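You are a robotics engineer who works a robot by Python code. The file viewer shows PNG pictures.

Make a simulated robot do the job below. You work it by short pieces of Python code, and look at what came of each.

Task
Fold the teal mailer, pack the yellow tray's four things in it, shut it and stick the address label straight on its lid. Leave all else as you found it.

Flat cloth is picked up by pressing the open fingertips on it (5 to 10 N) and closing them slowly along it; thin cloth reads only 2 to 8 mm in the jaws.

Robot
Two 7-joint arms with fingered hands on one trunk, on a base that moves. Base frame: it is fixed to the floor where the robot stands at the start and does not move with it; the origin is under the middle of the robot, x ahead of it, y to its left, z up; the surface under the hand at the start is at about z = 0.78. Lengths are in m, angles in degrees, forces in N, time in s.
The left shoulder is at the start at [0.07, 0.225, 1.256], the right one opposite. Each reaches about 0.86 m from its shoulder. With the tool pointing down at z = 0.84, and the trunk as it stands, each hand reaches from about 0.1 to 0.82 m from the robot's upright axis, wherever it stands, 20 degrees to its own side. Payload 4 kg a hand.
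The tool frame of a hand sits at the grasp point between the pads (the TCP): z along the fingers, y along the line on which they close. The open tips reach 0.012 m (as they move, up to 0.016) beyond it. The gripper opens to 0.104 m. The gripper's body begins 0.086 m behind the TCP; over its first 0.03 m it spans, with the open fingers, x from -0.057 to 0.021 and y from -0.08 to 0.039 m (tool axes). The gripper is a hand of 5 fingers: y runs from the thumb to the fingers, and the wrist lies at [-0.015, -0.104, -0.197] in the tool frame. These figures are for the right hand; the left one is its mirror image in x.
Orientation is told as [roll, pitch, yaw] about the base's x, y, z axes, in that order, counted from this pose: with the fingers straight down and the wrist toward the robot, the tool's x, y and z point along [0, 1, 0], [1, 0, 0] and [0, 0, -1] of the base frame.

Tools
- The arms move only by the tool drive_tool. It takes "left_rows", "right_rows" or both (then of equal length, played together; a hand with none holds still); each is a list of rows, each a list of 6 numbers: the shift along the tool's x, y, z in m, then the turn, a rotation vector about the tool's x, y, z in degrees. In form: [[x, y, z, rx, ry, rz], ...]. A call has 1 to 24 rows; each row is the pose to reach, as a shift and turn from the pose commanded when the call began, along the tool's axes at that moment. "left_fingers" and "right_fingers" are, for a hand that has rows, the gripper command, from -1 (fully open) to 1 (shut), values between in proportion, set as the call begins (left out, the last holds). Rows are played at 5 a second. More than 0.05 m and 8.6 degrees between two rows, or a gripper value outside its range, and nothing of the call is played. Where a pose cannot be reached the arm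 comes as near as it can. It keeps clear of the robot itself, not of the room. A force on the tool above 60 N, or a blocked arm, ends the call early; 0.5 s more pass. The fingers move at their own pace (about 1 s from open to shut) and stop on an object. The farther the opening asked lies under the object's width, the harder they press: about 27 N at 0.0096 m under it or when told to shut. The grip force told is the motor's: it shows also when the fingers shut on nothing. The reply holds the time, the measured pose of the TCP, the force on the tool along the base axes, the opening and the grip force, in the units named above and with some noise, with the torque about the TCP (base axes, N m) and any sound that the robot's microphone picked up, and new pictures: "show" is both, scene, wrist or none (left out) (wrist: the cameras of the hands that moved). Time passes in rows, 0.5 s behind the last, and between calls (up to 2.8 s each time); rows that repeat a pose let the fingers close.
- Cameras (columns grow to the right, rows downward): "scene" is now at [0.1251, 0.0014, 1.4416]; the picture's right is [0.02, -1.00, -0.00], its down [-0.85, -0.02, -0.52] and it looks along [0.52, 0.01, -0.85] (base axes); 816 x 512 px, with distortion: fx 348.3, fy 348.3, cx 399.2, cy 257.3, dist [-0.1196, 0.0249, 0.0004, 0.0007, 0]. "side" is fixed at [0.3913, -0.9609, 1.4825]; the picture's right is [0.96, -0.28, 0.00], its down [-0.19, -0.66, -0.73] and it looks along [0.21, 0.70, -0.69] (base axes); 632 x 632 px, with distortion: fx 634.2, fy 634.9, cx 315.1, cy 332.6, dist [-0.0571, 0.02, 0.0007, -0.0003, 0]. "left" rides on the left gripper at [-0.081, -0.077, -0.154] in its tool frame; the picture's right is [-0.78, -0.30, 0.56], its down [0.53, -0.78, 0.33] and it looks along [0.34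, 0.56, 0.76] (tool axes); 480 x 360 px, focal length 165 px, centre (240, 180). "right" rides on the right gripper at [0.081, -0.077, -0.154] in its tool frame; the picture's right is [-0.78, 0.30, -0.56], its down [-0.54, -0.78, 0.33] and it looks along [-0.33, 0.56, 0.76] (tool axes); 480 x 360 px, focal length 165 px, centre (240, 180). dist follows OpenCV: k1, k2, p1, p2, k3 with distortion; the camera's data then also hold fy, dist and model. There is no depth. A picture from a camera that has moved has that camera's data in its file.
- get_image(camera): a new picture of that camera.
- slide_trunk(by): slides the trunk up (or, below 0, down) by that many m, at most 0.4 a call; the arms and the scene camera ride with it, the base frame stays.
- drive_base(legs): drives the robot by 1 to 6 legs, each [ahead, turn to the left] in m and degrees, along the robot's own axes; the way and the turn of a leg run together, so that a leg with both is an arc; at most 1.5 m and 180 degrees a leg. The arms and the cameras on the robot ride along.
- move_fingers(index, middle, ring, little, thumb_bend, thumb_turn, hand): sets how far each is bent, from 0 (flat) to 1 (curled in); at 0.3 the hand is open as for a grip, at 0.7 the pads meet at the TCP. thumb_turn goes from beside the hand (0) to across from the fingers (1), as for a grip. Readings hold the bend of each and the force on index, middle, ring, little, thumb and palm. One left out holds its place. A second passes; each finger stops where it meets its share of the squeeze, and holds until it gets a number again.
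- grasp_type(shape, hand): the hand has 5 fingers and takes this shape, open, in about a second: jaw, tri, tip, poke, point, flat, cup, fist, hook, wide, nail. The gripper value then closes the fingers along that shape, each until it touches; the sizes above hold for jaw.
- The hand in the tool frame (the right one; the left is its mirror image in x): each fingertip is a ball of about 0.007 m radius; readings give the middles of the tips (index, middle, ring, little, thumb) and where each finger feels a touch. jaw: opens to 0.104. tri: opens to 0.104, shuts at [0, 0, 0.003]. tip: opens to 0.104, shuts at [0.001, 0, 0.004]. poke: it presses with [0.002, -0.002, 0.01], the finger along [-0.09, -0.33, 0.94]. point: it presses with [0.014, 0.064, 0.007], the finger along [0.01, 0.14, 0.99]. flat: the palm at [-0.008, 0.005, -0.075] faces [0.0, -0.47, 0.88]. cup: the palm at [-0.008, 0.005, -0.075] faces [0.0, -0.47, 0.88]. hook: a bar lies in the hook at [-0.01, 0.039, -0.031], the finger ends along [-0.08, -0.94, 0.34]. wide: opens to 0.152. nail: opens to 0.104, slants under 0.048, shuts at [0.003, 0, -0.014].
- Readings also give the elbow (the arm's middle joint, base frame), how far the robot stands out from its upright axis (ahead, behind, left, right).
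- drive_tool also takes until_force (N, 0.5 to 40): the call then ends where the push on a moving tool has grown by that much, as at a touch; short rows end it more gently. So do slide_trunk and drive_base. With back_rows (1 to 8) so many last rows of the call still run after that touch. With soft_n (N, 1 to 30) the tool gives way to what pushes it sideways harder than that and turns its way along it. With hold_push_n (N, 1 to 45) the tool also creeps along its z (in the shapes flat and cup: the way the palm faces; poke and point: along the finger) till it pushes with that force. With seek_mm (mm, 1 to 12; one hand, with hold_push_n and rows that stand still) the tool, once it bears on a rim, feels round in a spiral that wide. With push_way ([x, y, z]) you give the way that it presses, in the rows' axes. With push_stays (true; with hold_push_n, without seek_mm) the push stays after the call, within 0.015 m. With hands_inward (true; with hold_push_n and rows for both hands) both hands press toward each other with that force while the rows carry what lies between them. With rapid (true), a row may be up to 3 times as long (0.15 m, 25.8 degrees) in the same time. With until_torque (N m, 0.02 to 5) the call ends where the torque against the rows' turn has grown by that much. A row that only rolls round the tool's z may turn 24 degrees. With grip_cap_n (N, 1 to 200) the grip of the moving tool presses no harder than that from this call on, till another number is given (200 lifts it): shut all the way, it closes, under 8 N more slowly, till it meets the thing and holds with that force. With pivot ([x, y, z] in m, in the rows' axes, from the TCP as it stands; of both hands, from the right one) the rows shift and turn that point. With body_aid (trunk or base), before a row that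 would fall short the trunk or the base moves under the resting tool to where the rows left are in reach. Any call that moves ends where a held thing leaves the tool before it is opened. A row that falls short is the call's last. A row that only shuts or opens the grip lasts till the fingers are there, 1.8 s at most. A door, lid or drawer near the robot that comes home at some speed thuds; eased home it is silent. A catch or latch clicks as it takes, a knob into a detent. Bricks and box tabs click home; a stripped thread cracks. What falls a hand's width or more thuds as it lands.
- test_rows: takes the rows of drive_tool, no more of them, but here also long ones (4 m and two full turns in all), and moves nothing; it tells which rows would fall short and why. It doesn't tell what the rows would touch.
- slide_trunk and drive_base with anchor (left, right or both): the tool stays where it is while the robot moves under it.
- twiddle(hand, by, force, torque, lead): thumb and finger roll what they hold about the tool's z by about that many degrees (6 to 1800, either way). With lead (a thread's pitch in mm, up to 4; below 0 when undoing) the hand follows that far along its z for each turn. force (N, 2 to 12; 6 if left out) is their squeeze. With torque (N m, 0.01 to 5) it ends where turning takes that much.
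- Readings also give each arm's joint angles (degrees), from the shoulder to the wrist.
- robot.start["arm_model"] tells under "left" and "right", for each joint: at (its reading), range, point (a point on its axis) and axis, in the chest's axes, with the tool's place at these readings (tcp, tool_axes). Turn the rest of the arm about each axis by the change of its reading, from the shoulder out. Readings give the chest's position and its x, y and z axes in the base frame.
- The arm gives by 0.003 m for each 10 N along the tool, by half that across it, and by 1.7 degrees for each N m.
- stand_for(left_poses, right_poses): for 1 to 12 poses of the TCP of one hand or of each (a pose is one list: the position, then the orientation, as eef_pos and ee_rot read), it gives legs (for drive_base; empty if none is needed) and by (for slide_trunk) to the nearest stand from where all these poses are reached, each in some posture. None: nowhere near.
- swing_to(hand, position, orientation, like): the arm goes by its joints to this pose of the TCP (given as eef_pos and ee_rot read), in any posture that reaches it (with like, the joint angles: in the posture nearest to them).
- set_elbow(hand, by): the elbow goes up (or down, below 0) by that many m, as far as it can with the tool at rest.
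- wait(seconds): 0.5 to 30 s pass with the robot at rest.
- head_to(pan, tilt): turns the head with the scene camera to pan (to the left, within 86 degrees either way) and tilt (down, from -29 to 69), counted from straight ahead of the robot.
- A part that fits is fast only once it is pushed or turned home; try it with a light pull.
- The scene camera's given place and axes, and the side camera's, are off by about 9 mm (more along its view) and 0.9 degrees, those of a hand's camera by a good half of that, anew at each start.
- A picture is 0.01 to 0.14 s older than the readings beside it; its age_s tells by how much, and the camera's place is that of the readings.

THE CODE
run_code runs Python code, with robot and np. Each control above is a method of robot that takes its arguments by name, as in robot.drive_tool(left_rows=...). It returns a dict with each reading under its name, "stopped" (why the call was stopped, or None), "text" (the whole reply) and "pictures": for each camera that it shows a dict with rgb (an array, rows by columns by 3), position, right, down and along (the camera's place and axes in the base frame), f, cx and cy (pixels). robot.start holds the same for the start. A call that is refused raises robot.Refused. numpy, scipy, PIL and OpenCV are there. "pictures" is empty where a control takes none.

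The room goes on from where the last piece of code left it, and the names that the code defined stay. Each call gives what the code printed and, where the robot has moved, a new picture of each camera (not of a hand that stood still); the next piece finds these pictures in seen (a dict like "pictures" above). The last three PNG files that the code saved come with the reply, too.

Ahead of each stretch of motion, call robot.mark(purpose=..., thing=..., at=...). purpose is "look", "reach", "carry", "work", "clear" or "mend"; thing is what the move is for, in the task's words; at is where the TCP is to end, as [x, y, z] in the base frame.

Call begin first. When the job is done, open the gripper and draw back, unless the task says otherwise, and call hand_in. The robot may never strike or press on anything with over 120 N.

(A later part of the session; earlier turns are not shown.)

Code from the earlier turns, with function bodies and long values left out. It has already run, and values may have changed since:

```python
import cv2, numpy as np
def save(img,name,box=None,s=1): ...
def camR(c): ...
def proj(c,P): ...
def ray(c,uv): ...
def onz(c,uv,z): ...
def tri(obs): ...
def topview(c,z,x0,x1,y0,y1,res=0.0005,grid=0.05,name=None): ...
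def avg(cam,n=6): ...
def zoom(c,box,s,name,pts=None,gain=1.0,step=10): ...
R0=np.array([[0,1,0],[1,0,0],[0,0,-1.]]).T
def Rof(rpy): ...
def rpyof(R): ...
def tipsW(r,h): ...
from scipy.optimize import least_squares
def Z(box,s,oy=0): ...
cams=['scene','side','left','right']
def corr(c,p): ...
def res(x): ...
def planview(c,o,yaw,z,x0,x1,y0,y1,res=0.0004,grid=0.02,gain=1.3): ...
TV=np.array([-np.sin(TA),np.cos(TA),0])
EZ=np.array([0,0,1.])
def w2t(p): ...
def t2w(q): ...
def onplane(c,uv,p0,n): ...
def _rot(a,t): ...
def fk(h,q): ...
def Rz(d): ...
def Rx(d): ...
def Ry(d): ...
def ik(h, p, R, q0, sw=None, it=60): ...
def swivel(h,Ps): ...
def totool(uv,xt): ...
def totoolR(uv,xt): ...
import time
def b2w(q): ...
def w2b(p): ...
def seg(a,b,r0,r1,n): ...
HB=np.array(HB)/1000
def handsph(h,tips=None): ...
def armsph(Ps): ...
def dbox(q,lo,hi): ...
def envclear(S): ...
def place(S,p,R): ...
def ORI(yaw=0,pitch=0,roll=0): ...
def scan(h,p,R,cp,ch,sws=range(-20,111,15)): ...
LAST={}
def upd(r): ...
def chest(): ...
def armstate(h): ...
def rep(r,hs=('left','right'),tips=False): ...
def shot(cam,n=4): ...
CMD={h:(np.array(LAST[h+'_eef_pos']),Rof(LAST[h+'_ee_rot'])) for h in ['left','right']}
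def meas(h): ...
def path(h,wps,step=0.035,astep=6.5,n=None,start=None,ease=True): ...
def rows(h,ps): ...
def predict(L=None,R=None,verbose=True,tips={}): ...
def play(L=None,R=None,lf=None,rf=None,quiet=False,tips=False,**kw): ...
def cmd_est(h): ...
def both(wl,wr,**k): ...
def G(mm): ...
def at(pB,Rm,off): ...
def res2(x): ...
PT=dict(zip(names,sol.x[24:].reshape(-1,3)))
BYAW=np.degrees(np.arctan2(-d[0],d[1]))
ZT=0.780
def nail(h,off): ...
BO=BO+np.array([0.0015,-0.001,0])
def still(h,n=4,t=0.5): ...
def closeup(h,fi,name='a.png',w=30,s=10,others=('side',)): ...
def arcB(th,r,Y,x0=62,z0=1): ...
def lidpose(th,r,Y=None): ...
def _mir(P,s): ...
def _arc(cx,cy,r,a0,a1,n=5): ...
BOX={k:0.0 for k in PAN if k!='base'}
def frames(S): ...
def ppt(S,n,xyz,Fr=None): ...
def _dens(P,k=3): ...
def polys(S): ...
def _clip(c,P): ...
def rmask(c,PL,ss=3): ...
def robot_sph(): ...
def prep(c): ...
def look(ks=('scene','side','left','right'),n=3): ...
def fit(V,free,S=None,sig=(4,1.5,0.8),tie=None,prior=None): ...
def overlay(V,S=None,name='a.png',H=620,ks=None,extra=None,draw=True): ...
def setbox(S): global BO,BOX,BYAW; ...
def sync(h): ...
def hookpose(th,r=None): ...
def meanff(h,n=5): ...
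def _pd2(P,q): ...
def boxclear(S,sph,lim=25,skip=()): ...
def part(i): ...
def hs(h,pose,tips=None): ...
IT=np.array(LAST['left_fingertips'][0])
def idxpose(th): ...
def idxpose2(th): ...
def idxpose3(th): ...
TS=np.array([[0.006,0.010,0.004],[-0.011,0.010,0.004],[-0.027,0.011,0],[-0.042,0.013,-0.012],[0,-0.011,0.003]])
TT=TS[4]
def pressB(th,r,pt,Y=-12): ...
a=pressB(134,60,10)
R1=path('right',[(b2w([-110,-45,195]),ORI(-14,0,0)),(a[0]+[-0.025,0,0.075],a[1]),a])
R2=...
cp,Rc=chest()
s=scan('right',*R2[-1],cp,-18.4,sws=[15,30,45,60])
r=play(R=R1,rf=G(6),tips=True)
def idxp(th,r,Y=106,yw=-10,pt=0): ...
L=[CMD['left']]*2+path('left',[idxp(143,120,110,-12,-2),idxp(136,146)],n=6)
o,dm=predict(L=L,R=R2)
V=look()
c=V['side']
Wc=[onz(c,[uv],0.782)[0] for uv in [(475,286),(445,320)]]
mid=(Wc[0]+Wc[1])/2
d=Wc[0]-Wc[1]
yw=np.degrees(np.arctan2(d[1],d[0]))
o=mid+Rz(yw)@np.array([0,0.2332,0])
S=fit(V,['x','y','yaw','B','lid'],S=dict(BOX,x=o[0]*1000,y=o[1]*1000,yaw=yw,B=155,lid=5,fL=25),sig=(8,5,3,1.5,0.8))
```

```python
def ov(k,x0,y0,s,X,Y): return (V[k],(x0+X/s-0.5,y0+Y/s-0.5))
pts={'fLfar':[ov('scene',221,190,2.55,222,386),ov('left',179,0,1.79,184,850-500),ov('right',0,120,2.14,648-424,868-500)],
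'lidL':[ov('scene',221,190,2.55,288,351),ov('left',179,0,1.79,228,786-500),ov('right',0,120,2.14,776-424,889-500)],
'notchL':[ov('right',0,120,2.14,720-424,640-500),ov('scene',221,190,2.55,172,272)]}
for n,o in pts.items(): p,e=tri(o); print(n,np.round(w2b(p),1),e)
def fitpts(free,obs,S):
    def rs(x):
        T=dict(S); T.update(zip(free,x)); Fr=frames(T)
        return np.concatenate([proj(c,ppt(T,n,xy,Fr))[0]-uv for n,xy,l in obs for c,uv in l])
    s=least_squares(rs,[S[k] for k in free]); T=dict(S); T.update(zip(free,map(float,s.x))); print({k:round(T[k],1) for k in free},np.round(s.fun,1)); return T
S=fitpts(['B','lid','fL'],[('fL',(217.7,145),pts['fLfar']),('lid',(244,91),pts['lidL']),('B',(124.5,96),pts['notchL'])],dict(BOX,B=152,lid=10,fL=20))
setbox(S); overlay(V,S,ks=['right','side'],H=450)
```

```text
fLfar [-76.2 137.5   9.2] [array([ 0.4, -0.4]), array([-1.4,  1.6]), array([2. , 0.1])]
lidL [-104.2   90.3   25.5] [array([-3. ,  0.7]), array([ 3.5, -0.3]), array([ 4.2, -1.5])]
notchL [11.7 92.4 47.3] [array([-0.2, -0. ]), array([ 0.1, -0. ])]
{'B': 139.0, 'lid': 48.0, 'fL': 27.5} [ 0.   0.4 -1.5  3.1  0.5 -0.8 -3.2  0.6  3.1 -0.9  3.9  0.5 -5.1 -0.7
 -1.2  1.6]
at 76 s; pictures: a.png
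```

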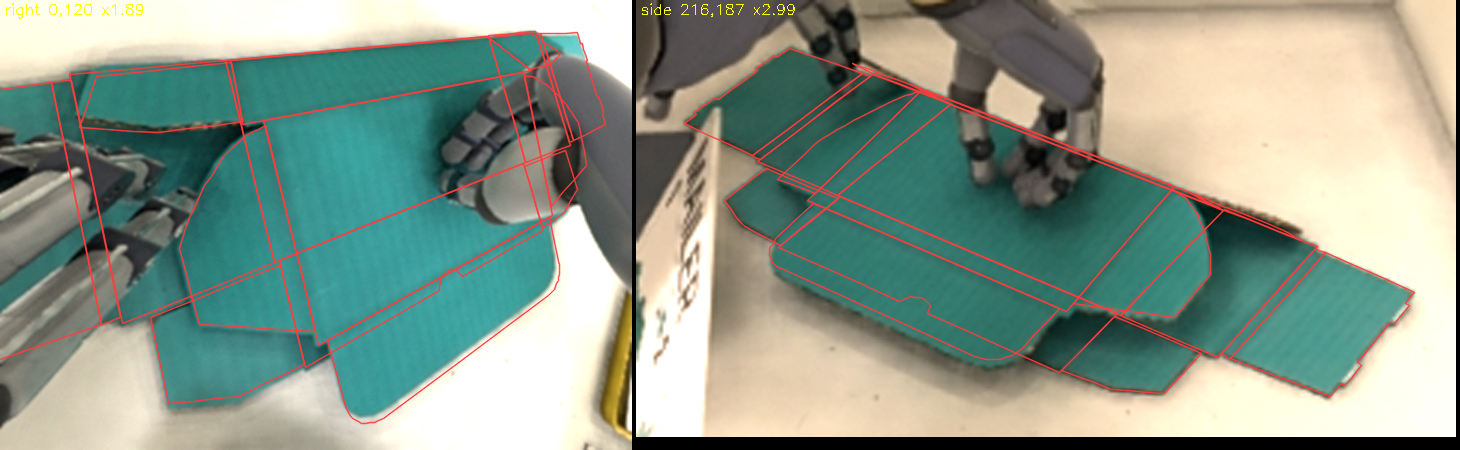

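```python
c=V['side']
for uv in [(71,85),(62,120),(30,150),(0,160)]: print(uv,[np.round(w2t(onplane(c,[uv],t2w([0,v,0]),TV)[0]),3).tolist() for v in (-0.40,-0.48)])
def posefor(u0,v0,rel):
    o=t2w([u0,v0,ZT]); yw=rel-14.4
    return lambda p,ori: (o+np.array(p)/1000@Rz(yw).T, Rz(yw+ori[0])@Ry(ori[1])@Rx(ori[2])@R0)
keys=[('right',(-100,-60,-4),(-15,0,0)),('right',(-30,-60,40),(-15,0,0)),('right',(-40,-160,-4),(0,0,0)),('right',(20,-150,35),(0,0,15)),('right',(0,-110,30),(90,5,0)),('right',(-30,-120,120),(0,0,0)),('left',(15,35,13),(-85,0,0))]
def table(stand,box,keys):
    u,v,hd,z=stand; cp=t2w([u,v,z]); f=posefor(*box); print('stand',stand,'box',box)
    for h,p,o in keys:
        P,Rm=f(p,o); s=scan(h,P,Rm,cp,hd-14.4,sws=[15,35,55,75,95] if h=='right' else [5,20,35,50])
        e=envclear(place(handsph(h),P,Rm)); k=min(e,key=e.get)
        print('  ',h[0],p,o,[(a,int(b*1000)) for a,b,c,_ in s],k,int(e[k]*1000),np.round(s[len(s)//2][3]).astype(int).tolist() if s else '')
table((-0.10,-0.40,0,1.39),(0.37,-0.25,30),keys)
table((-0.10,-0.40,0,1.39),(0.36,-0.24,42),keys)
table((-0.10,-0.40,0,1.39),(0.37,-0.255,15),keys)
```

```text
(71, 85) [[-0.004, -0.4, 1.179], [0.024, -0.48, 1.21]]
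(62, 120) [[-0.027, -0.4, 1.134], [0.003, -0.48, 1.17]]
(30, 150) [[-0.08, -0.4, 1.095], [-0.044, -0.48, 1.135]]
(0, 160) [[-0.124, -0.4, 1.082], [-0.084, -0.48, 1.123]]
stand (-0.1, -0.4, 0, 1.39) box (0.37, -0.25, 30)
   r (-100, -60, -4) (-15, 0, 0) [(15, -4), (35, -20), (55, -30), (75, -33), (95, -7)] disp 76 [31, 10, -91, 73, -6, -55, 82]
   r (-30, -60, 40) (-15, 0, 0) [(15, -1), (35, -19), (55, -6), (75, 19), (95, 47)] board 129 [37, 4, -86, 68, 2, -55, 73]
   r (-40, -160, -4) (0, 0, 0) [(15, -39), (35, -41), (55, -23), (75, 5), (95, 32)] board 106 [32, 13, -72, 61, 15, -32, 37]
   r (20, -150, 35) (0, 0, 15) [(15, -13), (35, 0), (55, 23), (75, 50), (95, 75)] back 93 [39, 7, -68, 48, 55, -27, 7]
   r (0, -110, 30) (90, 5, 0) [] back 111 
   r (-30, -120, 120) (0, 0, 0) [(15, -5), (35, 6), (55, 37), (75, 74), (95, 92)] board 107 [38, 17, -73, 86, 17, -55, 43]
   l (15, 35, 13) (-85, 0, 0) [(5, 76), (20, 55), (35, 12), (50, -25)] wall 76 [7, 21, -20, 75, 55, -51, -57]
stand (-0.1, -0.4, 0, 1.39) box (0.36, -0.24, 42)
   r (-100, -60, -4) (-15, 0, 0) [(15, -22), (35, -36), (55, -39), (75, -30), (95, -12)] board 76 [31, 12, -87, 72, -2, -45, 65]
   r (-30, -60, 40) (-15, 0, 0) [(15, -7), (35, -22), (55, -3), (75, 22), (95, 50)] board 130 [37, 4, -84, 67, 7, -47, 58]
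   r (-40, -160, -4) (0, 0, 0) [(15, -38), (35, -22), (55, -1), (75, 23), (95, 47)] back 119 [36, 7, -71, 49, 38, -26, 5]
   r (20, -150, 35) (0, 0, 15) [(15, 38), (35, 45), (55, 56), (75, 68), (95, 80)] back 77 [46, -4, -68, 25, 87, -30, -34]
   r (0, -110, 30) (90, 5, 0) [] back 90 
   r (-30, -120, 120) (0, 0, 0) [(15, -2), (35, 12), (55, 44), (75, 86), (95, 110)] board 132 [40, 14, -72, 79, 29, -49, 24]
   l (15, 35, 13) (-85, 0, 0) [(5, 79), (20, 55), (35, 8), (50, -33)] wall 80 [1, 22, -18, 82, 46, -46, -42]
stand (-0.1, -0.4, 0, 1.39) box (0.37, -0.255, 15)
   r (-100, -60, -4) (-15, 0, 0) [(15, 24), (35, 2), (55, -11), (75, -11), (95, 9)] disp 57 [32, 4, -98, 72, -5, -68, 100]
   r (-30, -60, 40) (-15, 0, 0) [(15, 14), (35, -10), (55, -7), (75, 21), (95, 50)] disp 128 [37, 2, -90, 69, 0, -67, 90]
   r (-40, -160, -4) (0, 0, 0) [(15, -45), (35, -36), (55, -48), (75, -20), (95, 3)] board 65 [29, 16, -77, 72, -2, -46, 67]
   r (20, -150, 35) (0, 0, 15) [(15, -40), (35, -33), (55, -8), (75, 24), (95, 52)] board 104 [33, 16, -69, 66, 20, -33, 52]
   r (0, -110, 30) (90, 5, 0) [(15, 28), (35, 39), (55, 55), (75, 73), (95, 91)] board 133 [45, -2, -69, 33, 83, -57, -86]
   r (-30, -120, 120) (0, 0, 0) [(15, -1), (35, 4), (55, 27), (75, 53), (95, 72)] board 85 [37, 18, -78, 93, 7, -67, 65]
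   l (15, 35, 13) (-85, 0, 0) [(5, 72), (20, 56), (35, 18), (50, -15)] wall 72 [14, 20, -22, 66, 62, -59, -75]
at 76 s; pictures: none, as the robot has not moved
```

```python
WR=np.array([-0.015,-0.1044,-0.1972])
def armclr(h,stand,P,Rm,sws):
    u,v,hd,z=stand; cp=t2w([u,v,z]); Rc=Rz(hd-14.4); sg=1 if h=='left' else -1
    Sh=cp+Rc@np.array([0.07,0.225*sg,0]); W=P+Rm@(WR*[-sg,1,1] if h=='left' else WR)
    d=np.linalg.norm(W-Sh); n=(W-Sh)/d; dd=min(d,0.634); a=(0.3306**2-0.3106**2+dd*dd)/(2*dd); rho=np.sqrt(max(0.3306**2-a*a,0))
    dn=-EZ+n*n[2]; dn/=np.linalg.norm(dn); o=np.cross(n,dn); o*=np.sign((Rc.T@o)[1]*sg)
    out=[]
    for sw in sws:
        E=Sh+n*a+rho*(np.cos(np.radians(sw))*dn+np.sin(np.radians(sw))*o)
        t=np.linspace(0,1,8)[:,None]
        S=np.vstack([np.c_[Sh+(E-Sh)*t,0.07-0.02*t],np.c_[E+(W-E)*t,0.05-0.008*t]])
        e=envclear(S); out.append((min(e['wall'],e['board'],e['back']),np.degrees(np.arcsin((Rc.T@(E-Sh))[1]*sg/0.3306))))
    return d,out
KR=[('right',(-30,-150,35),(0,0,0)),('right',(20,-150,35),(0,0,15)),('right',(-40,-160,-4),(0,0,0)),('right',(-10,-110,120),(10,0,0)),('right',(0,-105,30),(80,10,0)),('left',(15,35,13),(-75,0,0))]
KL=[('left',(-30,150,35),(0,0,0)),('left',(20,150,35),(0,0,-15)),('left',(-40,160,-4),(0,0,0)),('left',(-10,110,120),(-10,0,0)),('left',(0,105,30),(-80,10,0)),('right',(15,-35,13),(65,0,0)),('left',(-100,70,-4),(-15,0,0))]
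def score(stand,box,K,half,show=False):
    f=posefor(*box); sc=[]
    for h,p,o in K:
        P,Rm=f(p,o); sws=[60,80,100] if h=='right' else [10,20,30,40,50,60]
        d,out=armclr(h,stand,P,Rm,sws)
        if h=='right': c=min(out[1][0],out[2][0],out[0][0]+0.02) if out[1][1]>8 else min(x[0] for x in out)
        else:
            i=next((i for i,x in enumerate(out) if x[1]>=12),3); c=out[i][0]-0.01
        e=min(envclear(place(HB*([-1,1,1,1] if h=='left' else 1),P,Rm)).values())
        sc.append(min(c,e+0.01,(0.625-d)*2+0.01))
        if show: print('   ',h[0],p,o,'d %.3f'%d,[(int(a*1000),int(b)) for a,b in out],int(e*1000))
    q=w2t(np.array([f(p,(0,0,0))[0] for p in [(55,236,0),(-55,236,0),(-124,100,0),(-106,157,0),(-124,0,0),(-124,-100,0),(-124,50,0),(55,-236 if not half else -110,0),(-55,-236 if not half else -110,0),(130,145,0),(130,-145,0)]]))
    fp=min((-q[:,1]).min(),(0.635-q[:,0]).min(),dbox(q,[0.0,-0.364,0],[0.16,-0.243,1]).min(),dbox(q,[0.05,-0.9,0],[0.467,-0.51,1]).min())
    return min(min(sc),fp+0.025)
rng=np.random.default_rng(0); lo=np.array([-0.2,-0.52,-10,1.25,0.28,-0.33,0,0.28,-0.42,0]); hi=np.array([-0.09,-0.37,40,1.44,0.48,-0.2,60,0.48,-0.2,60])
def tot(x): return min(score(x[:4],x[4:7],KR,False),score(x[:4],x[7:],KL,True))
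t0=time.time(); mu=(lo+hi)/2; sd0=(hi-lo)/3; best=(-1,None)
while time.time()-t0<40:
    X=np.clip(mu+sd0*rng.standard_normal((60,10)),lo,hi); s=np.array([tot(x) for x in X]); i=np.argsort(-s)[:10]
    if s[i[0]]>best[0]: best=(s[i[0]],X[i[0]])
    mu=X[i].mean(0); sd0=0.6*sd0+0.4*X[i].std(0)*1.15
x=best[1]; print(best[0],np.round(x,3)); score(x[:4],x[4:7],KR,False,True); score(x[:4],x[7:],KL,True,True)
```

```text
0.06106972948906929 [-0.092 -0.517 39.01   1.343  0.378 -0.24  46.322  0.408 -0.315 36.242]
    r (-30, -150, 35) (0, 0, 0) d 0.488 [(55, 35), (117, 41), (151, 43)] 105
    r (20, -150, 35) (0, 0, 15) d 0.542 [(69, 32), (117, 38), (117, 39)] 56
    r (-40, -160, -4) (0, 0, 0) d 0.510 [(41, 33), (98, 39), (143, 41)] 105
    r (-10, -110, 120) (10, 0, 0) d 0.451 [(89, 37), (151, 44), (167, 44)] 119
    r (0, -105, 30) (80, 10, 0) d 0.590 [(85, 21), (85, 24), (85, 24)] 86
    l (15, 35, 13) (-75, 0, 0) d 0.598 [(99, -7), (99, -4), (99, -2), (99, 0), (97, 1), (83, 3)] 99
    l (-30, 150, 35) (0, 0, 0) d 0.505 [(206, -2), (172, 2), (141, 5), (111, 8), (86, 10), (64, 11)] 89
    l (20, 150, 35) (0, 0, -15) d 0.530 [(149, -1), (149, 2), (131, 6), (103, 9), (78, 12), (56, 14)] 101
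    l (-40, 160, -4) (0, 0, 0) d 0.522 [(208, -1), (177, 2), (146, 6), (119, 8), (94, 10), (74, 11)] 53
    l (-10, 110, 120) (-10, 0, 0) d 0.482 [(202, -5), (166, -1), (132, 2), (101, 6), (74, 8), (52, 10)] 162
    l (0, 105, 30) (-80, 10, 0) d 0.595 [(130, -10), (130, -7), (130, -5), (120, -3), (104, -1), (90, 0)] 130
    r (15, -35, 13) (65, 0, 0) d 0.555 [(70, 29), (117, 34), (117, 36)] 117
    l (-100, 70, -4) (-15, 0, 0) d 0.519 [(130, -3), (130, 0), (130, 1), (130, 3), (117, 4), (100, 4)] 53
at 76 s; pictures: none, as the robot has not moved
```

```python
sync('left'); CMD['right']=cmd_est('right')
def jtips(mm,h='right'):
    y=mm/2+7.5; T=np.array([[6,y,3.7],[-11,y,4],[-27.5,y+1,0],[-42,y+1,-12 if mm<80 else -18],[0,-y-0.5,2.7]])/1000
    if h=='left': T[:,0]*=-1
    return T
RPl=ORI(-55,0,0)
L=path('left',[(b2w([-30,190,48]),ORI(-50,-1,0)),(b2w([-10,200,24]),RPl)],step=0.02)
predict(L=L,tips={'left':jtips(36,'left')})
print(np.round(w2b(L[-1][0]+jtips(36,'left')@RPl.T),0))
for b,l in [(139,48),(125,42),(110,35),(90,26),(70,18)]: print(b,boxclear(dict(BOX,B=b,lid=l),hs('left',(L[-1][0]-[0,0,0.01],RPl),jtips(36,'left')),skip=('oL','sL','iL')),end=' ')
TRi=np.array(LAST['right_fingertips']); R=[]; print()
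for s in np.linspace(0,1,19)[1:]:
    St=dict(BOX,B=139-69*s,lid=48-30*s,tuck=2); x=124.5+np.interp(s,[0,0.15,0.45,1],[45,72,146,152]); 
    P=ppt(St,'lid',(x,np.interp(s,[0,0.5],[-5,-35]),-9.5))[0]
    Rm=ORI(np.interp(s,[0,0.5],[-45,-30]),np.interp(s,[0,0.4],[10,2]),0); R.append((P-Rm@TRi[0],Rm))
    if len(R)%3==0: print(round(s,2),np.round(w2b(P)),boxclear(St,hs('right',R[-1]),lim=12))
predict(L=[L[-1]]*len(R),R=R,tips={'left':jtips(36,'left')});
```

```text
pred left n 4 err 0.0000 q [-31.  27.  -0. 117.  12. -48.  19.] sw [28, 37, 44, 48] 48 {'wall': -35, 'back': 385, 'board': 257, 'disp': 82}
 pred hand-hand 82
[[ -0. 176.  20.]
 [ 14. 185.  20.]
 [ 28. 194.  24.]
 [ 40. 202.  36.]
 [-25. 221.  21.]]
139 {'eBL': (8, 'mid')} 125 {'eBL': (8, 'mid')} 110 {'eBL': (15, 'mid'), 'fL': (21, 'idx')} 90 {'eBL': (22, 'ring'), 'fL': (24, 'idx')} 70 {} 
0.17 [-50. -15.  73.] {'lid': (0, 'midtip')}
0.33 [-67. -25. 118.] {'lid': (-1, 'midtip'), 'tuck': (-6, 'thtip')}
0.5 [-56. -35. 169.] {'tuck': (-9, 'thtip')}
0.67 [-10. -35. 196.] {'tuck': (-9, 'thumb')}
0.83 [ 42. -35. 212.] {'tuck': (-8, 'ringtip')}
1.0 [ 98. -35. 212.] {'tuck': (-7, 'ringtip')}
 pred left n 18 err 0.0000 q [-31.  27.  -0. 117.  12. -48.  19.] sw [49, 49, 49, 49, 49, 49] 49 {'wall': -36, 'back': 385, 'board': 301, 'disp': 101}
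 pred right n 18 err 0.0605 q [ 72. -23. -83.  33.  46. -57.  41.] sw [58, 60, 63, 64, 63, 63] 71 {'wall': 107, 'back': 134, 'board': 6, 'disp': 146}
 pred hand-hand 116
at 76 s; pictures: none, as the robot has not moved
```

```python
def relpath():
    R=[]
    for s in np.linspace(0,0.76,15)[1:]:
        St=dict(BOX,B=139-69*s,lid=48-30*s,tuck=2); x=124.5+np.interp(s,[0,0.15,0.5,1],[45,62,138,146])
        P=ppt(St,'lid',(x,np.interp(s,[0,0.6],[-5,-50]),-11))[0]
        Rm=ORI(np.interp(s,[0,0.5],[-45,-30]),np.interp(s,[0,0.5],[10,0]),0); R.append((P-Rm@TRi[0],Rm))
    return R
RPl=ORI(-35,0,0); TL48=jtips(48,'left')
L=path('left',[(b2w([-20,177,26]),RPl)],step=0.012); R=relpath()
print(np.round(w2b(L[-1][0]+TL48@RPl.T),0))
for b,l in [(139,48),(125,42),(110,35),(90,26),(70,18)]: print(b,boxclear(dict(BOX,B=b,lid=l),hs('left',(L[-1][0]-[0,0,0.012],RPl),TL48),skip=('oL','sL','iL')),end=' ')
print(); keep=dict(LAST); cp,Rc=chest()
for h in ['left','right']:
    p,Rm=meas(h); LAST[h+'_joint angles']=ik(h,Rc.T@(p-cp-[0,0,0.05]),Rc.T@Rm,LAST[h+'_joint angles'])[0]
LAST['chest position']=cp+[0,0,0.05]
predict(L=L,tips={'left':TL48}); predict(L=[L[-1]]*len(R),R=R,tips={'left':TL48})
LAST.update(keep)
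```

```text
[[  2. 154.  22.]
 [ 12. 168.  22.]
 [ 22. 181.  26.]
 [ 31. 193.  38.]
 [-46. 195.  23.]]
139 {'eBL': (-1, 'mid'), 'fL': (23, 'idx')} 125 {'eBL': (2, 'mid'), 'fL': (16, 'idx')} 110 {'eBL': (10, 'mid'), 'fL': (7, 'idx')} 90 {'eBL': (21, 'ring'), 'fL': (11, 'idx')} 70 {} 
 pred left n 4 err 0.0000 q [-25.   7.   1. 108. -11. -49.  30.] sw [17, 16, 15, 14] 14 {'wall': 58, 'back': 372, 'board': 242, 'disp': 70}
 pred hand-hand 83
 pred left n 14 err 0.0000 q [-25.   7.   1. 108. -11. -49.  30.] sw [14, 14, 14, 14, 14, 14, 14] 14 {'wall': 69, 'back': 372, 'board': 252, 'disp': 85}
 pred right n 14 err 0.0000 q [ 61.  -9. -82.  61.  31. -60.  51.] sw [57, 59, 61, 63, 64, 65, 64] 64 {'wall': 170, 'back': 170, 'board': 35, 'disp': 149}
 pred hand-hand 82
at 76 s; pictures: none, as the robot has not moved
```

```python
robot.mark(purpose='mend',thing='teal mailer',at=list(map(float,b2w([-24,180,13]))))
r=robot.slide_trunk(by=0.05,anchor='both'); rep(r)
sync('left'); CMD['right']=cmd_est('right')
L=path('left',[(b2w([-24,180,24]),RPl)],step=0.014)
r=play(L=L,lf=G(44),quiet=True)
r=play(L=path('left',[(b2w([-24,180,8]),RPl)],step=0.004,ease=False),until_force=4,quiet=True)
r=play(L=[CMD['left']]*4,hold_push_n=18,push_stays=True,tips=True)
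assert LAST['left_contact_force'][2]>10
robot.mark(purpose='clear',thing='teal mailer',at=list(map(float,b2w([-30,-70,310]))))
CMD['right']=cmd_est('right')
R=relpath(); p,Rm=R[-1]
R+=path('right',[(p+Rz(BYAW)@np.array([0.012,-0.003,0.022]),Rm),(p+Rz(BYAW)@np.array([0.0,-0.03,0.075]),Rm)],start=R[-1],step=0.02)
o,dm=predict(R=R); assert o['right']['board']>20
r=play(R=R); sync('right')
V=look(); S=fit(V,['x','y','yaw','B','lid','fL'],S=dict(BOX,B=70,lid=18,fL=25,tuck=0),sig=(6,3,1.5,0.8)); overlay(V,S,ks=['scene','side'],H=520)
```

```text
t 77.5 stopped None right_touch: [[0.0098, 0.0129, 0.0114], -, -, -, -]
  left B [-53.5 175.2  43.5] rot [-0.1, -3.0, -7.2] F [-0.2, 1.2, 0.2] w 0.1011 ff [0.1, 0.1, 0.0, 0.0, 0.0, 0.1] q [-31.3, 11.5, -3.1, 116.9, -8.2, -47.4, 26.1] sw 20 ('wall', 49)
  right B [-37.7  -5.6  50.8] rot [0.1, 9.9, -6.9] F [-1.5, 0.2, 4.7] w 0.005 ff [4.8, 0.1, 0.1, 0.1, 0.1, 0.1] q [47.9, -14.2, -86.1, 48.3, 23.9, -60.6, 65.6] sw 58 ('board', 38)
t 82.4 stopped None left_touch: [-, [0.0092, 0.0286, 0.0115], -, -, [-0.0031, -0.0343, 0.0109]] right_touch: [[0.0098, 0.0102, 0.0116], -, -, -, -]
  left B [-22.8 178.9  13.6] rot [-0.2, -0.2, 2.8] F [-0.7, 1.3, 17.6] w 0.0466 ff [0.1, 2.4, 0.1, 0.0, 15.8, 0.0] q [-26.0, 13.2, -3.8, 109.2, -11.9, -50.6, 38.5] sw 23 ('wall', 41)
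    tips B [[-2.9, 156.2, 10.6], [6.8, 170.6, 11.3], [17.6, 184.5, 13.4], [26.5, 195.6, 25.4], [-47.3, 197.5, 11.2]]
 pred right n 20 err 0.0000 q [ 69.  -6. -77.  66.  39. -68.  46.] sw [59, 62, 65, 65, 65] 66 {'wall': 170, 'back': 146, 'board': 29, 'disp': 149}
 pred hand-hand 96
t 87.6 stopped None left_touch: [[-0.0089, 0.0265, 0.0119], [0.0095, 0.0259, 0.0118], -, -, [-0.0016, -0.0328, 0.0126]]
  right B [ 19.  -85.5 278.7] rot [-0.1, 0.2, 8.3] F [0.0, 0.2, 0.4] w 0.0044 ff [0.0, 0.1, 0.1, 0.0, 0.0, 0.0] q [74.8, -6.0, -85.0, 64.6, 46.1, -63.8, 50.0] sw 76 ('board', 168)
fit {'x': 722.5, 'y': -56.6, 'yaw': 38.7, 'B': 88.1, 'lid': 23.9, 'fL': 22.6} sd [0.1 0.1 0.1 0.1 0.3 1.1] rms 0.087
at 88 s; pictures: scene, right, left, side, a.png
```

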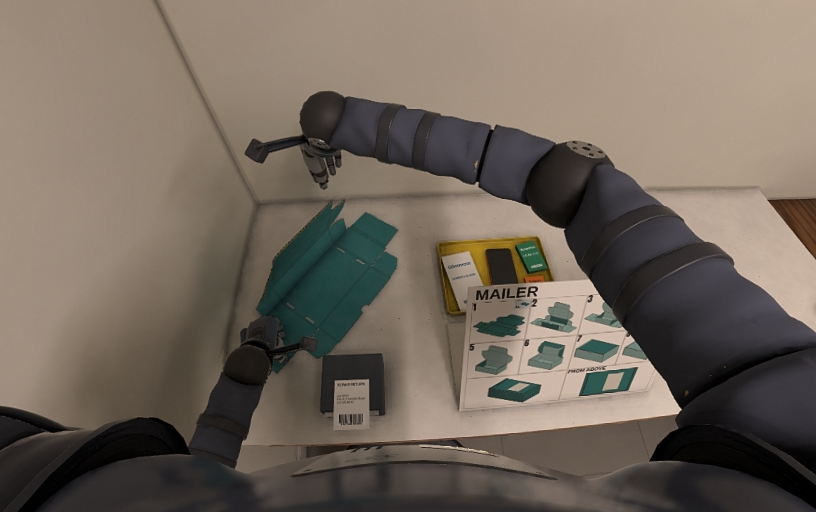

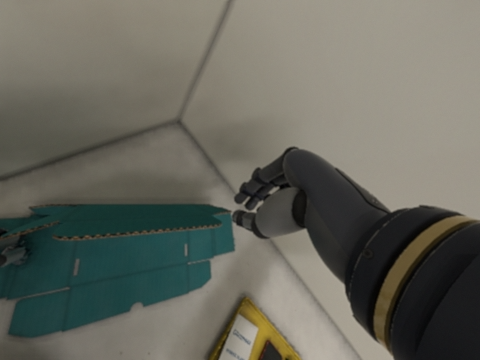

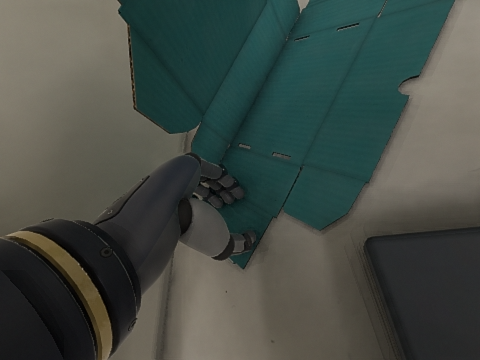

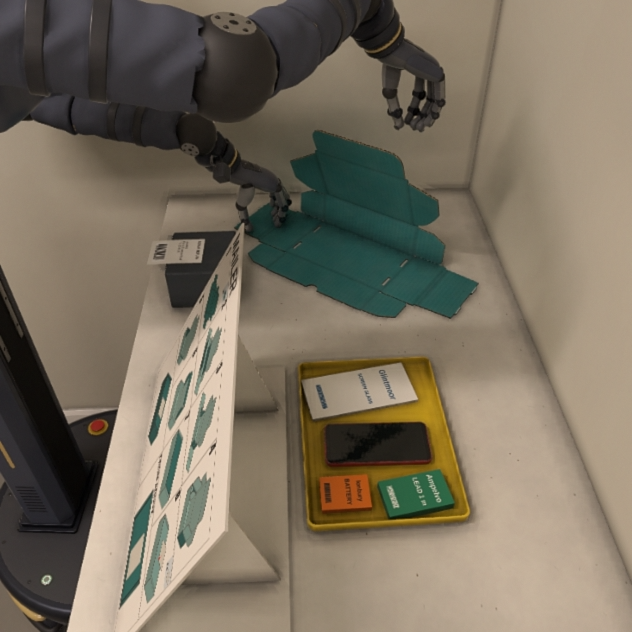

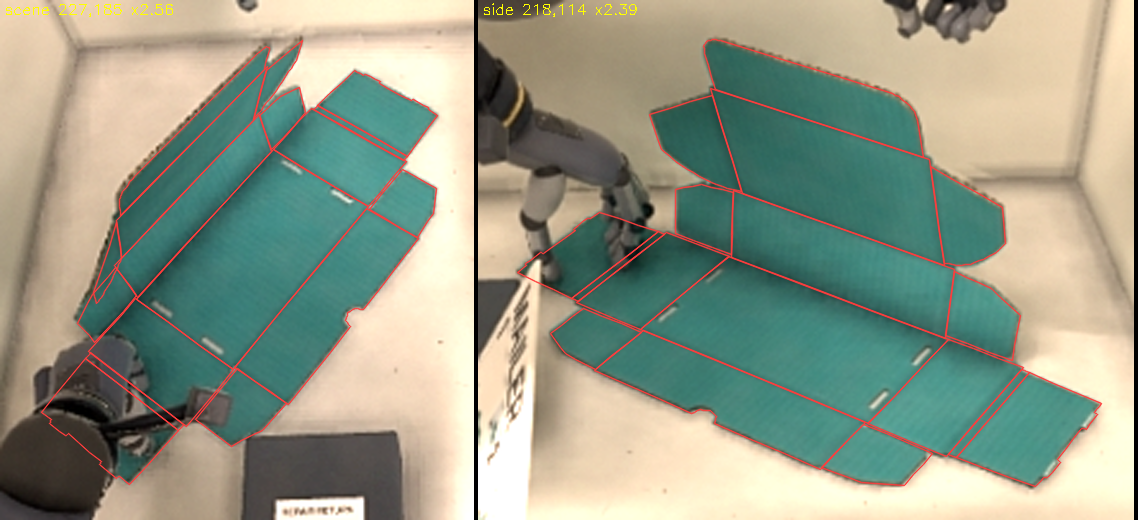

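```python
setbox(S); cp,Rc=chest(); CMD['left']=cmd_est('left')
def chestpose(p,yw,pt): return (cp+Rc@np.array(p),Rc@Rz(yw)@Ry(pt)@R0)
pl=chestpose([0.47,0.10,-0.30],-15,-20); pr=chestpose([0.47,-0.22,-0.27],15,-5)
L=path('left',[(b2w([-35,185,70]),ORI(-38,-2,0)),(b2w([-90,150,190]),ORI(-55,-12,0)),pl],step=0.035)
R=path('right',[(CMD['right'][0]+[-0.03,-0.06,0.03],None),pr],n=len(L))
predict(L=L,R=R); print([boxclear(BOX,hs('left',p),skip=('oL','sL','iL')) for p in L[:7]])
def simdrive(legs,dz,ql,qr):
    u,v,_=w2t(cp); hd=np.degrees(np.arctan2(Rc[1,0],Rc[0,0]))+14.4; worst={}
    S=[]
    for h,q in (('left',ql),('right',qr)):
        t,T,Ps,_=fk(h,q); S+=[armsph(Ps),place(handsph(h),t,T)]
    S.append(np.array([[x,y,z,0.06] for x in (-0.08,0.10) for y in (-0.11,0,0.11) for z in (-0.19,-0.05)])); S=np.vstack(S)
    for d,a in legs:
        for i in range(12):
            hd+=a/24; u+=d/12*np.cos(np.radians(hd)); v+=d/12*np.sin(np.radians(hd)); hd+=a/24
            for k,x in envclear(place(S,t2w([u,v,cp[2]+dz]),Rz(hd-14.4))).items(): worst[k]=min(worst.get(k,999),int(x*1000))
    print(legs,'->',round(u,3),round(v,3),round(hd,1),worst)
ql=ik('left',Rc.T@(pl[0]-cp),Rc.T@pl[1],LAST['left_joint angles'],sw=22)[0]; qr=ik('right',Rc.T@(pr[0]-cp),Rc.T@pr[1],LAST['right_joint angles'],sw=80)[0]; print(np.round(ql),np.round(qr))
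simdrive([[0,-68],[0.112,0],[0.03,109]],0.06,ql,qr)
simdrive([[-0.08,-48],[0.175,0],[0.03,89]],0.06,ql,qr)
simdrive([[-0.06,-54],[0.15,0],[0.04,95]],0.06,ql,qr)
```

```text
pred left n 14 err 0.0034 q [  2.  15. -24. 133.   0. -72.  17.] sw [23, 25, 27, 23, 19, 17, 16] 16 {'wall': 0, 'back': 280, 'board': 180, 'disp': 82}
 pred right n 14 err 0.0000 q [ 67.  70. -82. 131.  40. -58.  58.] sw [76, 77, 78, 79, 81, 83, 87] 89 {'wall': 216, 'back': 145, 'board': 67, 'disp': 317}
 pred hand-hand 182
[{'fL': (24, 'mid')}, {'fL': (21, 'mid')}, {'fL': (18, 'mid')}, {'fL': (14, 'mid')}, {}, {}, {}]
[  4.  19. -27. 133.   0. -72.  22.] [ 45.  67. -58. 131.  40. -64.  50.]
[[0, -68], [0.112, 0], [0.03, 109]] -> -0.11 -0.51 37.1 {'wall': 43, 'back': 151, 'board': 0, 'disp': 190}
[[-0.08, -48], [0.175, 0], [0.03, 89]] -> -0.103 -0.501 37.1 {'wall': 38, 'back': 146, 'board': 31, 'disp': 190}
[[-0.06, -54], [0.15, 0], [0.04, 95]] -> -0.104 -0.5 37.1 {'wall': 40, 'back': 147, 'board': 31, 'disp': 190}
at 88 s; pictures: none, as the robot has not moved
```

```python
robot.mark(purpose='clear',thing='teal mailer',at=list(map(float,pl[0]+[0,0,0.06])))
r=play(L=path('left',[(CMD['left'][0]+[-0.004,0,0.022],None)],step=0.012),quiet=True)
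r=robot.slide_trunk(by=0.06); upd(r)
r=robot.set_elbow(hand='left',by=-0.02); rep(r)
sync('left'); sync('right'); cp,Rc=chest()
pl=chestpose([0.48,0.09,-0.31],-10,-20); pr=chestpose([0.47,-0.22,-0.27],15,-5)
L=path('left',[(b2w([-85,135,150]),ORI(-42,-6,0)),(b2w([-140,60,260]),ORI(-55,-14,0)),pl],step=0.04)
R=path('right',[(CMD['right'][0]+[-0.03,-0.06,0.02],None),pr],n=len(L))
o,dm=predict(L=L,R=R); print([boxclear(BOX,hs('left',p),skip=('oL','sL','iL')) for p in L[:6]])
if o['left']['wall']>22 and o['right']['board']>30:
    r=play(L=L,R=R,lf=G(80))
```

```text
t 90.8 stopped None
  left B [-29.6 186.1  87.6] rot [0.0, -0.2, 3.0] F [-0.5, 0.3, -0.3] w 0.0424 ff [0.0, 0.1, 0.0, 0.0, 0.1, 0.0] q [-27.5, 5.3, 2.3, 112.6, -10.5, -51.0, 27.6] sw 13 ('wall', 84)
  right B [ 14.3 -81.9 339.4] rot [-0.1, 0.2, 8.2] F [0.4, -0.1, -0.6] w 0.0044 ff [0.1, 0.0, 0.1, 0.1, 0.1, 0.1] q [75.0, -5.9, -85.7, 64.7, 46.4, -63.4, 50.4] sw 77 ('board', 231)
 pred left n 11 err 0.0000 q [ -3.  -1. -19. 129.  -9. -70.   6.] sw [7, -5, -12, -14, -9, -2] -2 {'wall': 93, 'back': 270, 'board': 182, 'disp': 63}
 pred right n 11 err 0.0000 q [ 68.  70. -83. 131.  40. -58.  59.] sw [77, 78, 80, 82, 85, 89] 89 {'wall': 223, 'back': 147, 'board': 109, 'disp': 356}
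 pred hand-hand 142
[{'fL': (8, 'mid')}, {'fL': (18, 'ring')}, {}, {}, {}, {}]
t 94.2 stopped None
  left B [-113.6  -29.7  320.7] rot [0.0, -19.7, -27.9] F [0.1, 0.7, 0.6] w 0.0814 ff [0.0, 0.1, 0.1, 0.0, 0.0, 0.0] q [2.6, 12.2, -26.5, 129.5, -7.3, -72.8, 21.7] sw 14 ('wall', 65)
  right B [-386.7 -190.1  362. ] rot [-0.1, -4.8, -2.9] F [-0.1, 0.1, 1.1] w 0.0044 ff [0.0, 0.0, 0.0, 0.0, 0.1, 0.1] q [67.3, 70.1, -82.3, 131.4, 40.6, -58.2, 57.6] sw 90 ('board', 242)
at 94 s; pictures: scene, right, left, side
```

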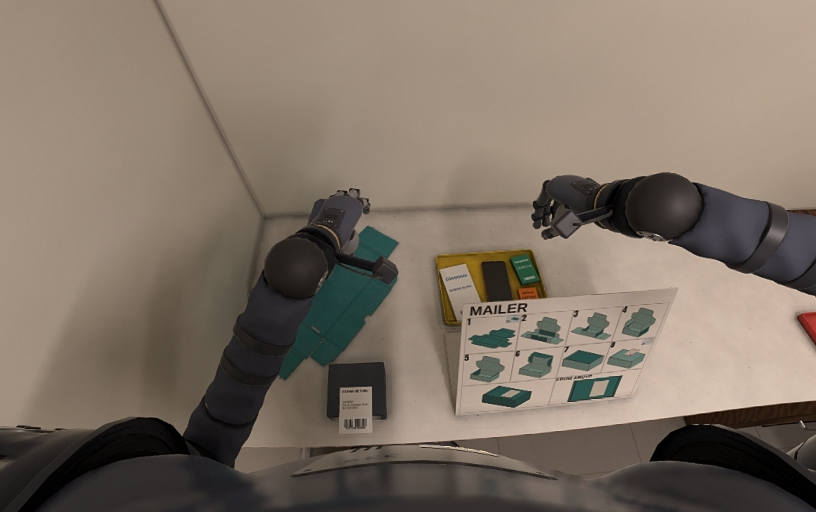

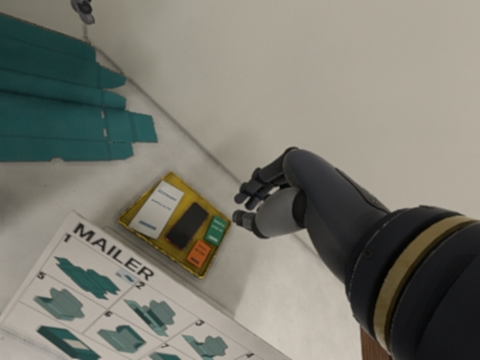

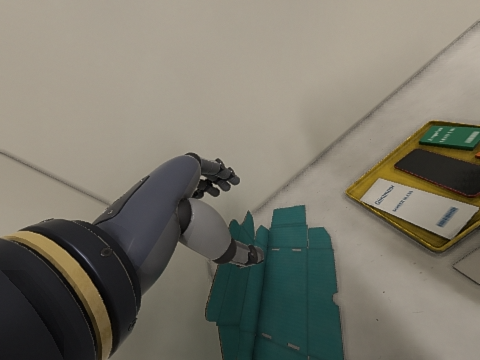

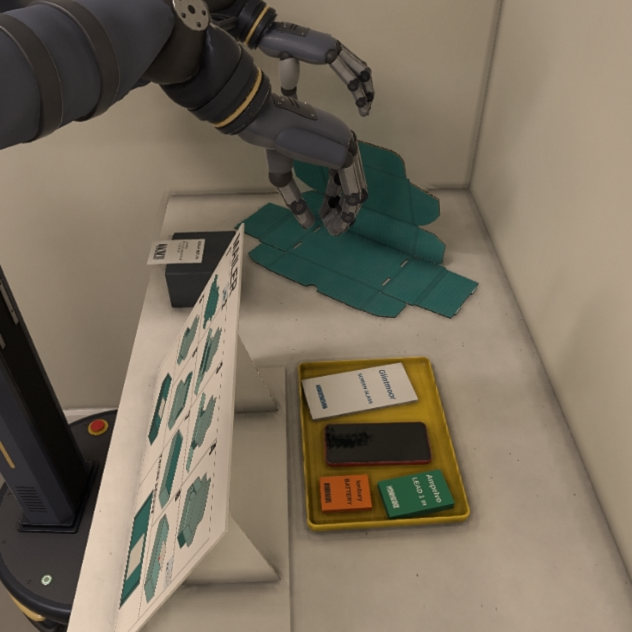

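```python
A3={k:shot(k,8) for k in cams}
cp,Rc=chest(); legs=[[-0.065,-55],[0.162,0],[0.033,96]]
simdrive(legs,0,LAST['left_joint angles'],LAST['right_joint angles'])
robot.mark(purpose='reach',thing='teal mailer',at=list(map(float,t2w([0.225,-0.15,1.11]))))
r=robot.drive_base(legs=legs); rep(r); print(LAST['robot x, y, heading'],w2t(np.array(LAST['chest position'])))
sync('left'); sync('right')
```

```text
[[-0.065, -55], [0.162, 0], [0.033, 96]] -> -0.108 -0.506 37.1 {'wall': 72, 'back': 151, 'board': 24, 'disp': 182}
t 102.0 stopped None
  left B [-26.8 141.3 321.6] rot [-0.1, -19.8, 9.5] F [1.0, 1.2, -0.4] w 0.0814 ff [0.1, 0.0, 0.0, 0.0, 0.0, 0.1] q [2.4, 12.3, -26.3, 129.6, -7.2, -72.5, 21.7] sw 14 ('wall', 161)
  right B [-145.6 -153.2  361.2] rot [-0.1, -4.9, 34.5] F [0.0, -0.4, 0.0] w 0.0044 ff [0.0, 0.1, 0.1, 0.0, 0.0, 0.0] q [67.1, 70.1, -82.2, 131.3, 40.6, -58.1, 57.5] sw 90 ('back', 245)
[0.1902, -0.2123, 19.2] [-0.11162939 -0.50616315  1.4109    ]
at 102 s; pictures: scene, right, left, side
```

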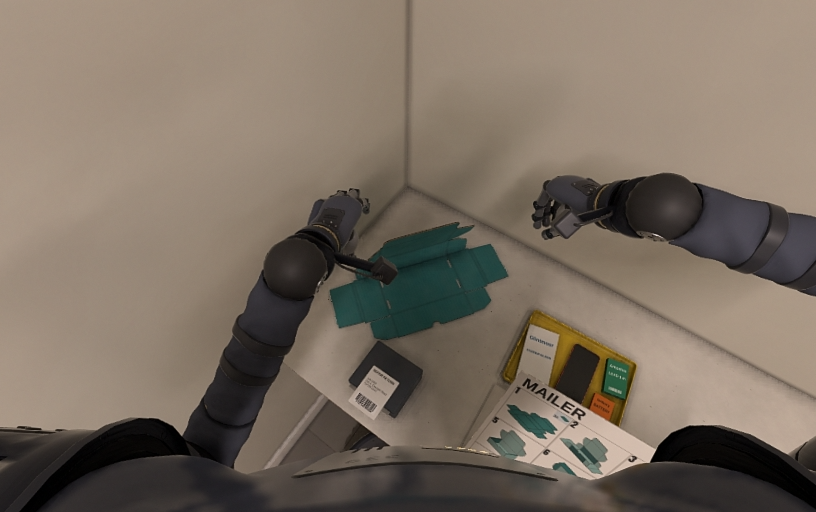

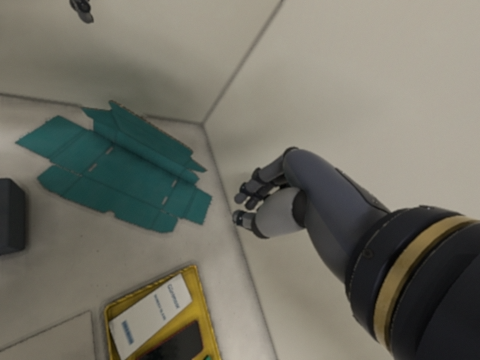

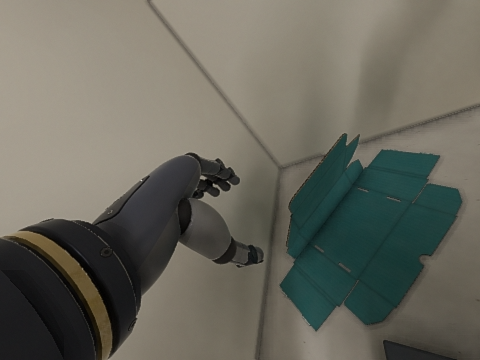

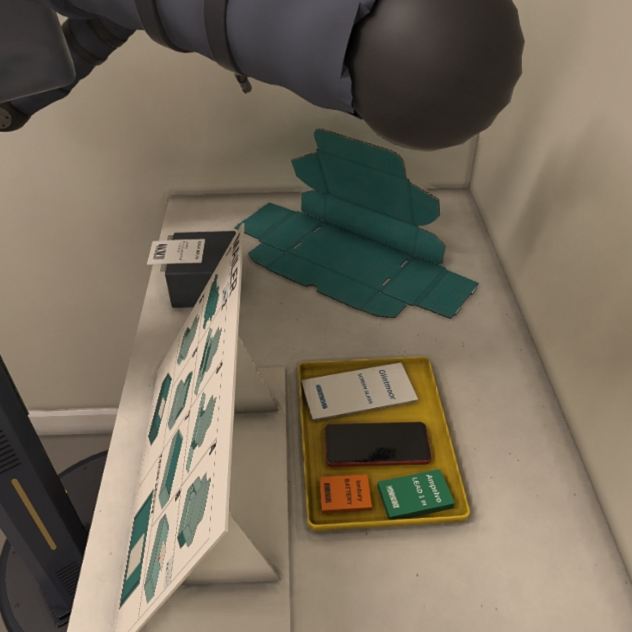

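```python
V=look(); S=fit(V,['x','y','yaw','B','lid','fL','fR','tuck'],sig=(3,1.5,0.8)); setbox(S); print(w2t(BO))
cp,Rc=chest()
TOR=np.array([[x,y,z,0.06] for x in (-0.08,0.10) for y in (-0.11,0,0.11) for z in (-0.19,-0.05)])
print({k:int(v*1000) for k,v in envclear(place(TOR,cp-[0,0,0.08],Rc)).items()})
TL80=jtips(80,'left'); PV=np.array([-0.003,0,0.011])
for ro in [30,24,18,10,0]:
    ps=at([18,38,2.5],ORI(-87,0,ro),PV); print(ro,boxclear(BOX,hs('left',ps,TL80),lim=20,skip=('base','oL')),np.round(w2b(ps[0]+TL80@ps[1].T)[:,2]))
for b in [84,80,76,72]:
    print(b,[boxclear(dict(BOX,B=b,F=135),hs('left',at([18,38,2.5],ORI(-87,0,ro),PV),TL80),lim=8,skip=('base','oL')) for ro in (10,0)])
```

```text
fit {'x': 722.8, 'y': -56.9, 'yaw': 38.4, 'B': 87.9, 'lid': 22.7, 'fL': 22.4, 'fR': -0.5, 'tuck': 1.7} sd [0.2 0.2 0.1 0.1 0.2 1.  0.9 0.9] rms 0.080
[ 0.36504211 -0.22413359  0.78      ]
{'wall': 299, 'back': 542, 'board': 131, 'disp': 242}
30 {'B': (10, 'littip'), 'lid': (14, 'lit')} [ 7. 16. 27. 50. 11.]
24 {'B': (5, 'littip'), 'lid': (4, 'lit'), 'fL': (14, 'palm')} [ 8. 15. 25. 47. 11.]
18 {'B': (1, 'littip'), 'lid': (-5, 'lit'), 'tuck': (10, 'wrist'), 'fL': (2, 'wrist')} [ 9. 13. 22. 44. 11.]
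10 {'B': (-5, 'littip'), 'lid': (-16, 'palm'), 'tuck': (-8, 'wrist'), 'fL': (-20, 'wrist')} [ 9. 12. 19. 39. 11.]
0 {'B': (-5, 'littip'), 'lid': (-33, 'wrist'), 'tuck': (-10, 'wrist'), 'fL': (-33, 'wrist')} [10.  9. 13. 31. 11.]
84 [{'B': (-2, 'littip'), 'lid': (-11, 'palm'), 'tuck': (2, 'wrist'), 'fL': (-10, 'wrist')}, {'B': (-8, 'lit'), 'lid': (-23, 'wrist'), 'tuck': (-11, 'wrist'), 'fL': (-35, 'wrist')}]
80 [{'B': (0, 'littip'), 'lid': (-4, 'lit'), 'fL': (0, 'wrist')}, {'B': (-7, 'lit'), 'lid': (-14, 'palm'), 'tuck': (-7, 'wrist'), 'fL': (-27, 'wrist')}]
76 [{'B': (3, 'littip'), 'lid': (3, 'lit')}, {'B': (-5, 'littip'), 'lid': (-14, 'palm'), 'tuck': (1, 'wrist'), 'fL': (-17, 'wrist')}]
72 [{'B': (5, 'littip')}, {'B': (-3, 'littip'), 'lid': (-6, 'lit'), 'fL': (-6, 'wrist')}]
at 102 s; pictures: none, as the robot has not moved
```

```python
print(boxclear(BOX,hs('left',(CMD['left'][0]-[0,0,0.075],CMD['left'][1]))))
robot.mark(purpose='reach',thing='teal mailer',at=list(map(float,b2w([14,-38,13]))))
r=robot.slide_trunk(by=-0.07); rep(r); sync('left'); sync('right')
TR80=jtips(80); PVR=np.array([0.003,0,0.011])
def pinR(X,Y,z,ro,yw=87): return at([X,Y,z],ORI(yw,0,ro),PVR)
R=path('right',[(b2w([-100,-90,160]),ORI(45,0,-12)),pinR(-15,-42,55,-25,80),pinR(14,-38,14,-25)],step=0.035,astep=7)
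L=path('left',[(b2w([-130,140,190]),ORI(-20,-10,0))],n=len(R))
predict(L=L,R=R,tips={'right':TR80}); print([boxclear(BOX,hs('right',p,TR80),lim=15,skip=('base',)) for p in R[-7:]])
print(robot.test_rows(right_rows=rows('right',R))['text'][:400])
```

```text
{}
t 103.5 stopped None
  left B [-28.5 141.2 253.7] rot [0.0, -19.8, 9.5] F [0.1, -1.1, 0.2] w 0.0814 ff [0.0, 0.1, 0.0, 0.0, 0.0, 0.0] q [2.4, 12.2, -26.3, 129.6, -7.2, -72.5, 21.6] sw 14 ('wall', 162)
  right B [-145.2 -154.4  291.6] rot [-0.1, -4.9, 34.3] F [-0.3, 0.1, -0.5] w 0.0044 ff [0.1, 0.0, 0.0, 0.0, 0.0, 0.0] q [67.1, 70.2, -82.3, 131.3, 40.6, -58.0, 57.6] sw 90 ('board', 207)
 pred left n 17 err 0.0000 q [-11.   5. -37. 131. -28. -79.  30.] sw [13, 10, 7, 3, 0, -2] -3 {'wall': 101, 'back': 351, 'board': 151, 'disp': 95}
 pred right n 17 err 0.0000 q [  54.   22.  -90.   54.  120.  -34. -114.] sw [90, 91, 94, 98, 114, 92] 86 {'wall': 175, 'back': 155, 'board': 71, 'disp': 167}
 pred hand-hand 117
[{}, {}, {}, {}, {}, {'lid': (11, 'lit')}, {'B': (11, 'littip'), 'lid': (6, 'lit')}]
every row is in reach
right fingertips at the last pose, as now bent (base frame): [[0.746, -0.072, 0.797], [0.758, -0.063, 0.805], [0.769, -0.056, 0.815], [0.774, -0.048, 0.833], [0.762, -0.086, 0.802]]
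at 103 s; pictures: scene, right, left, side
```

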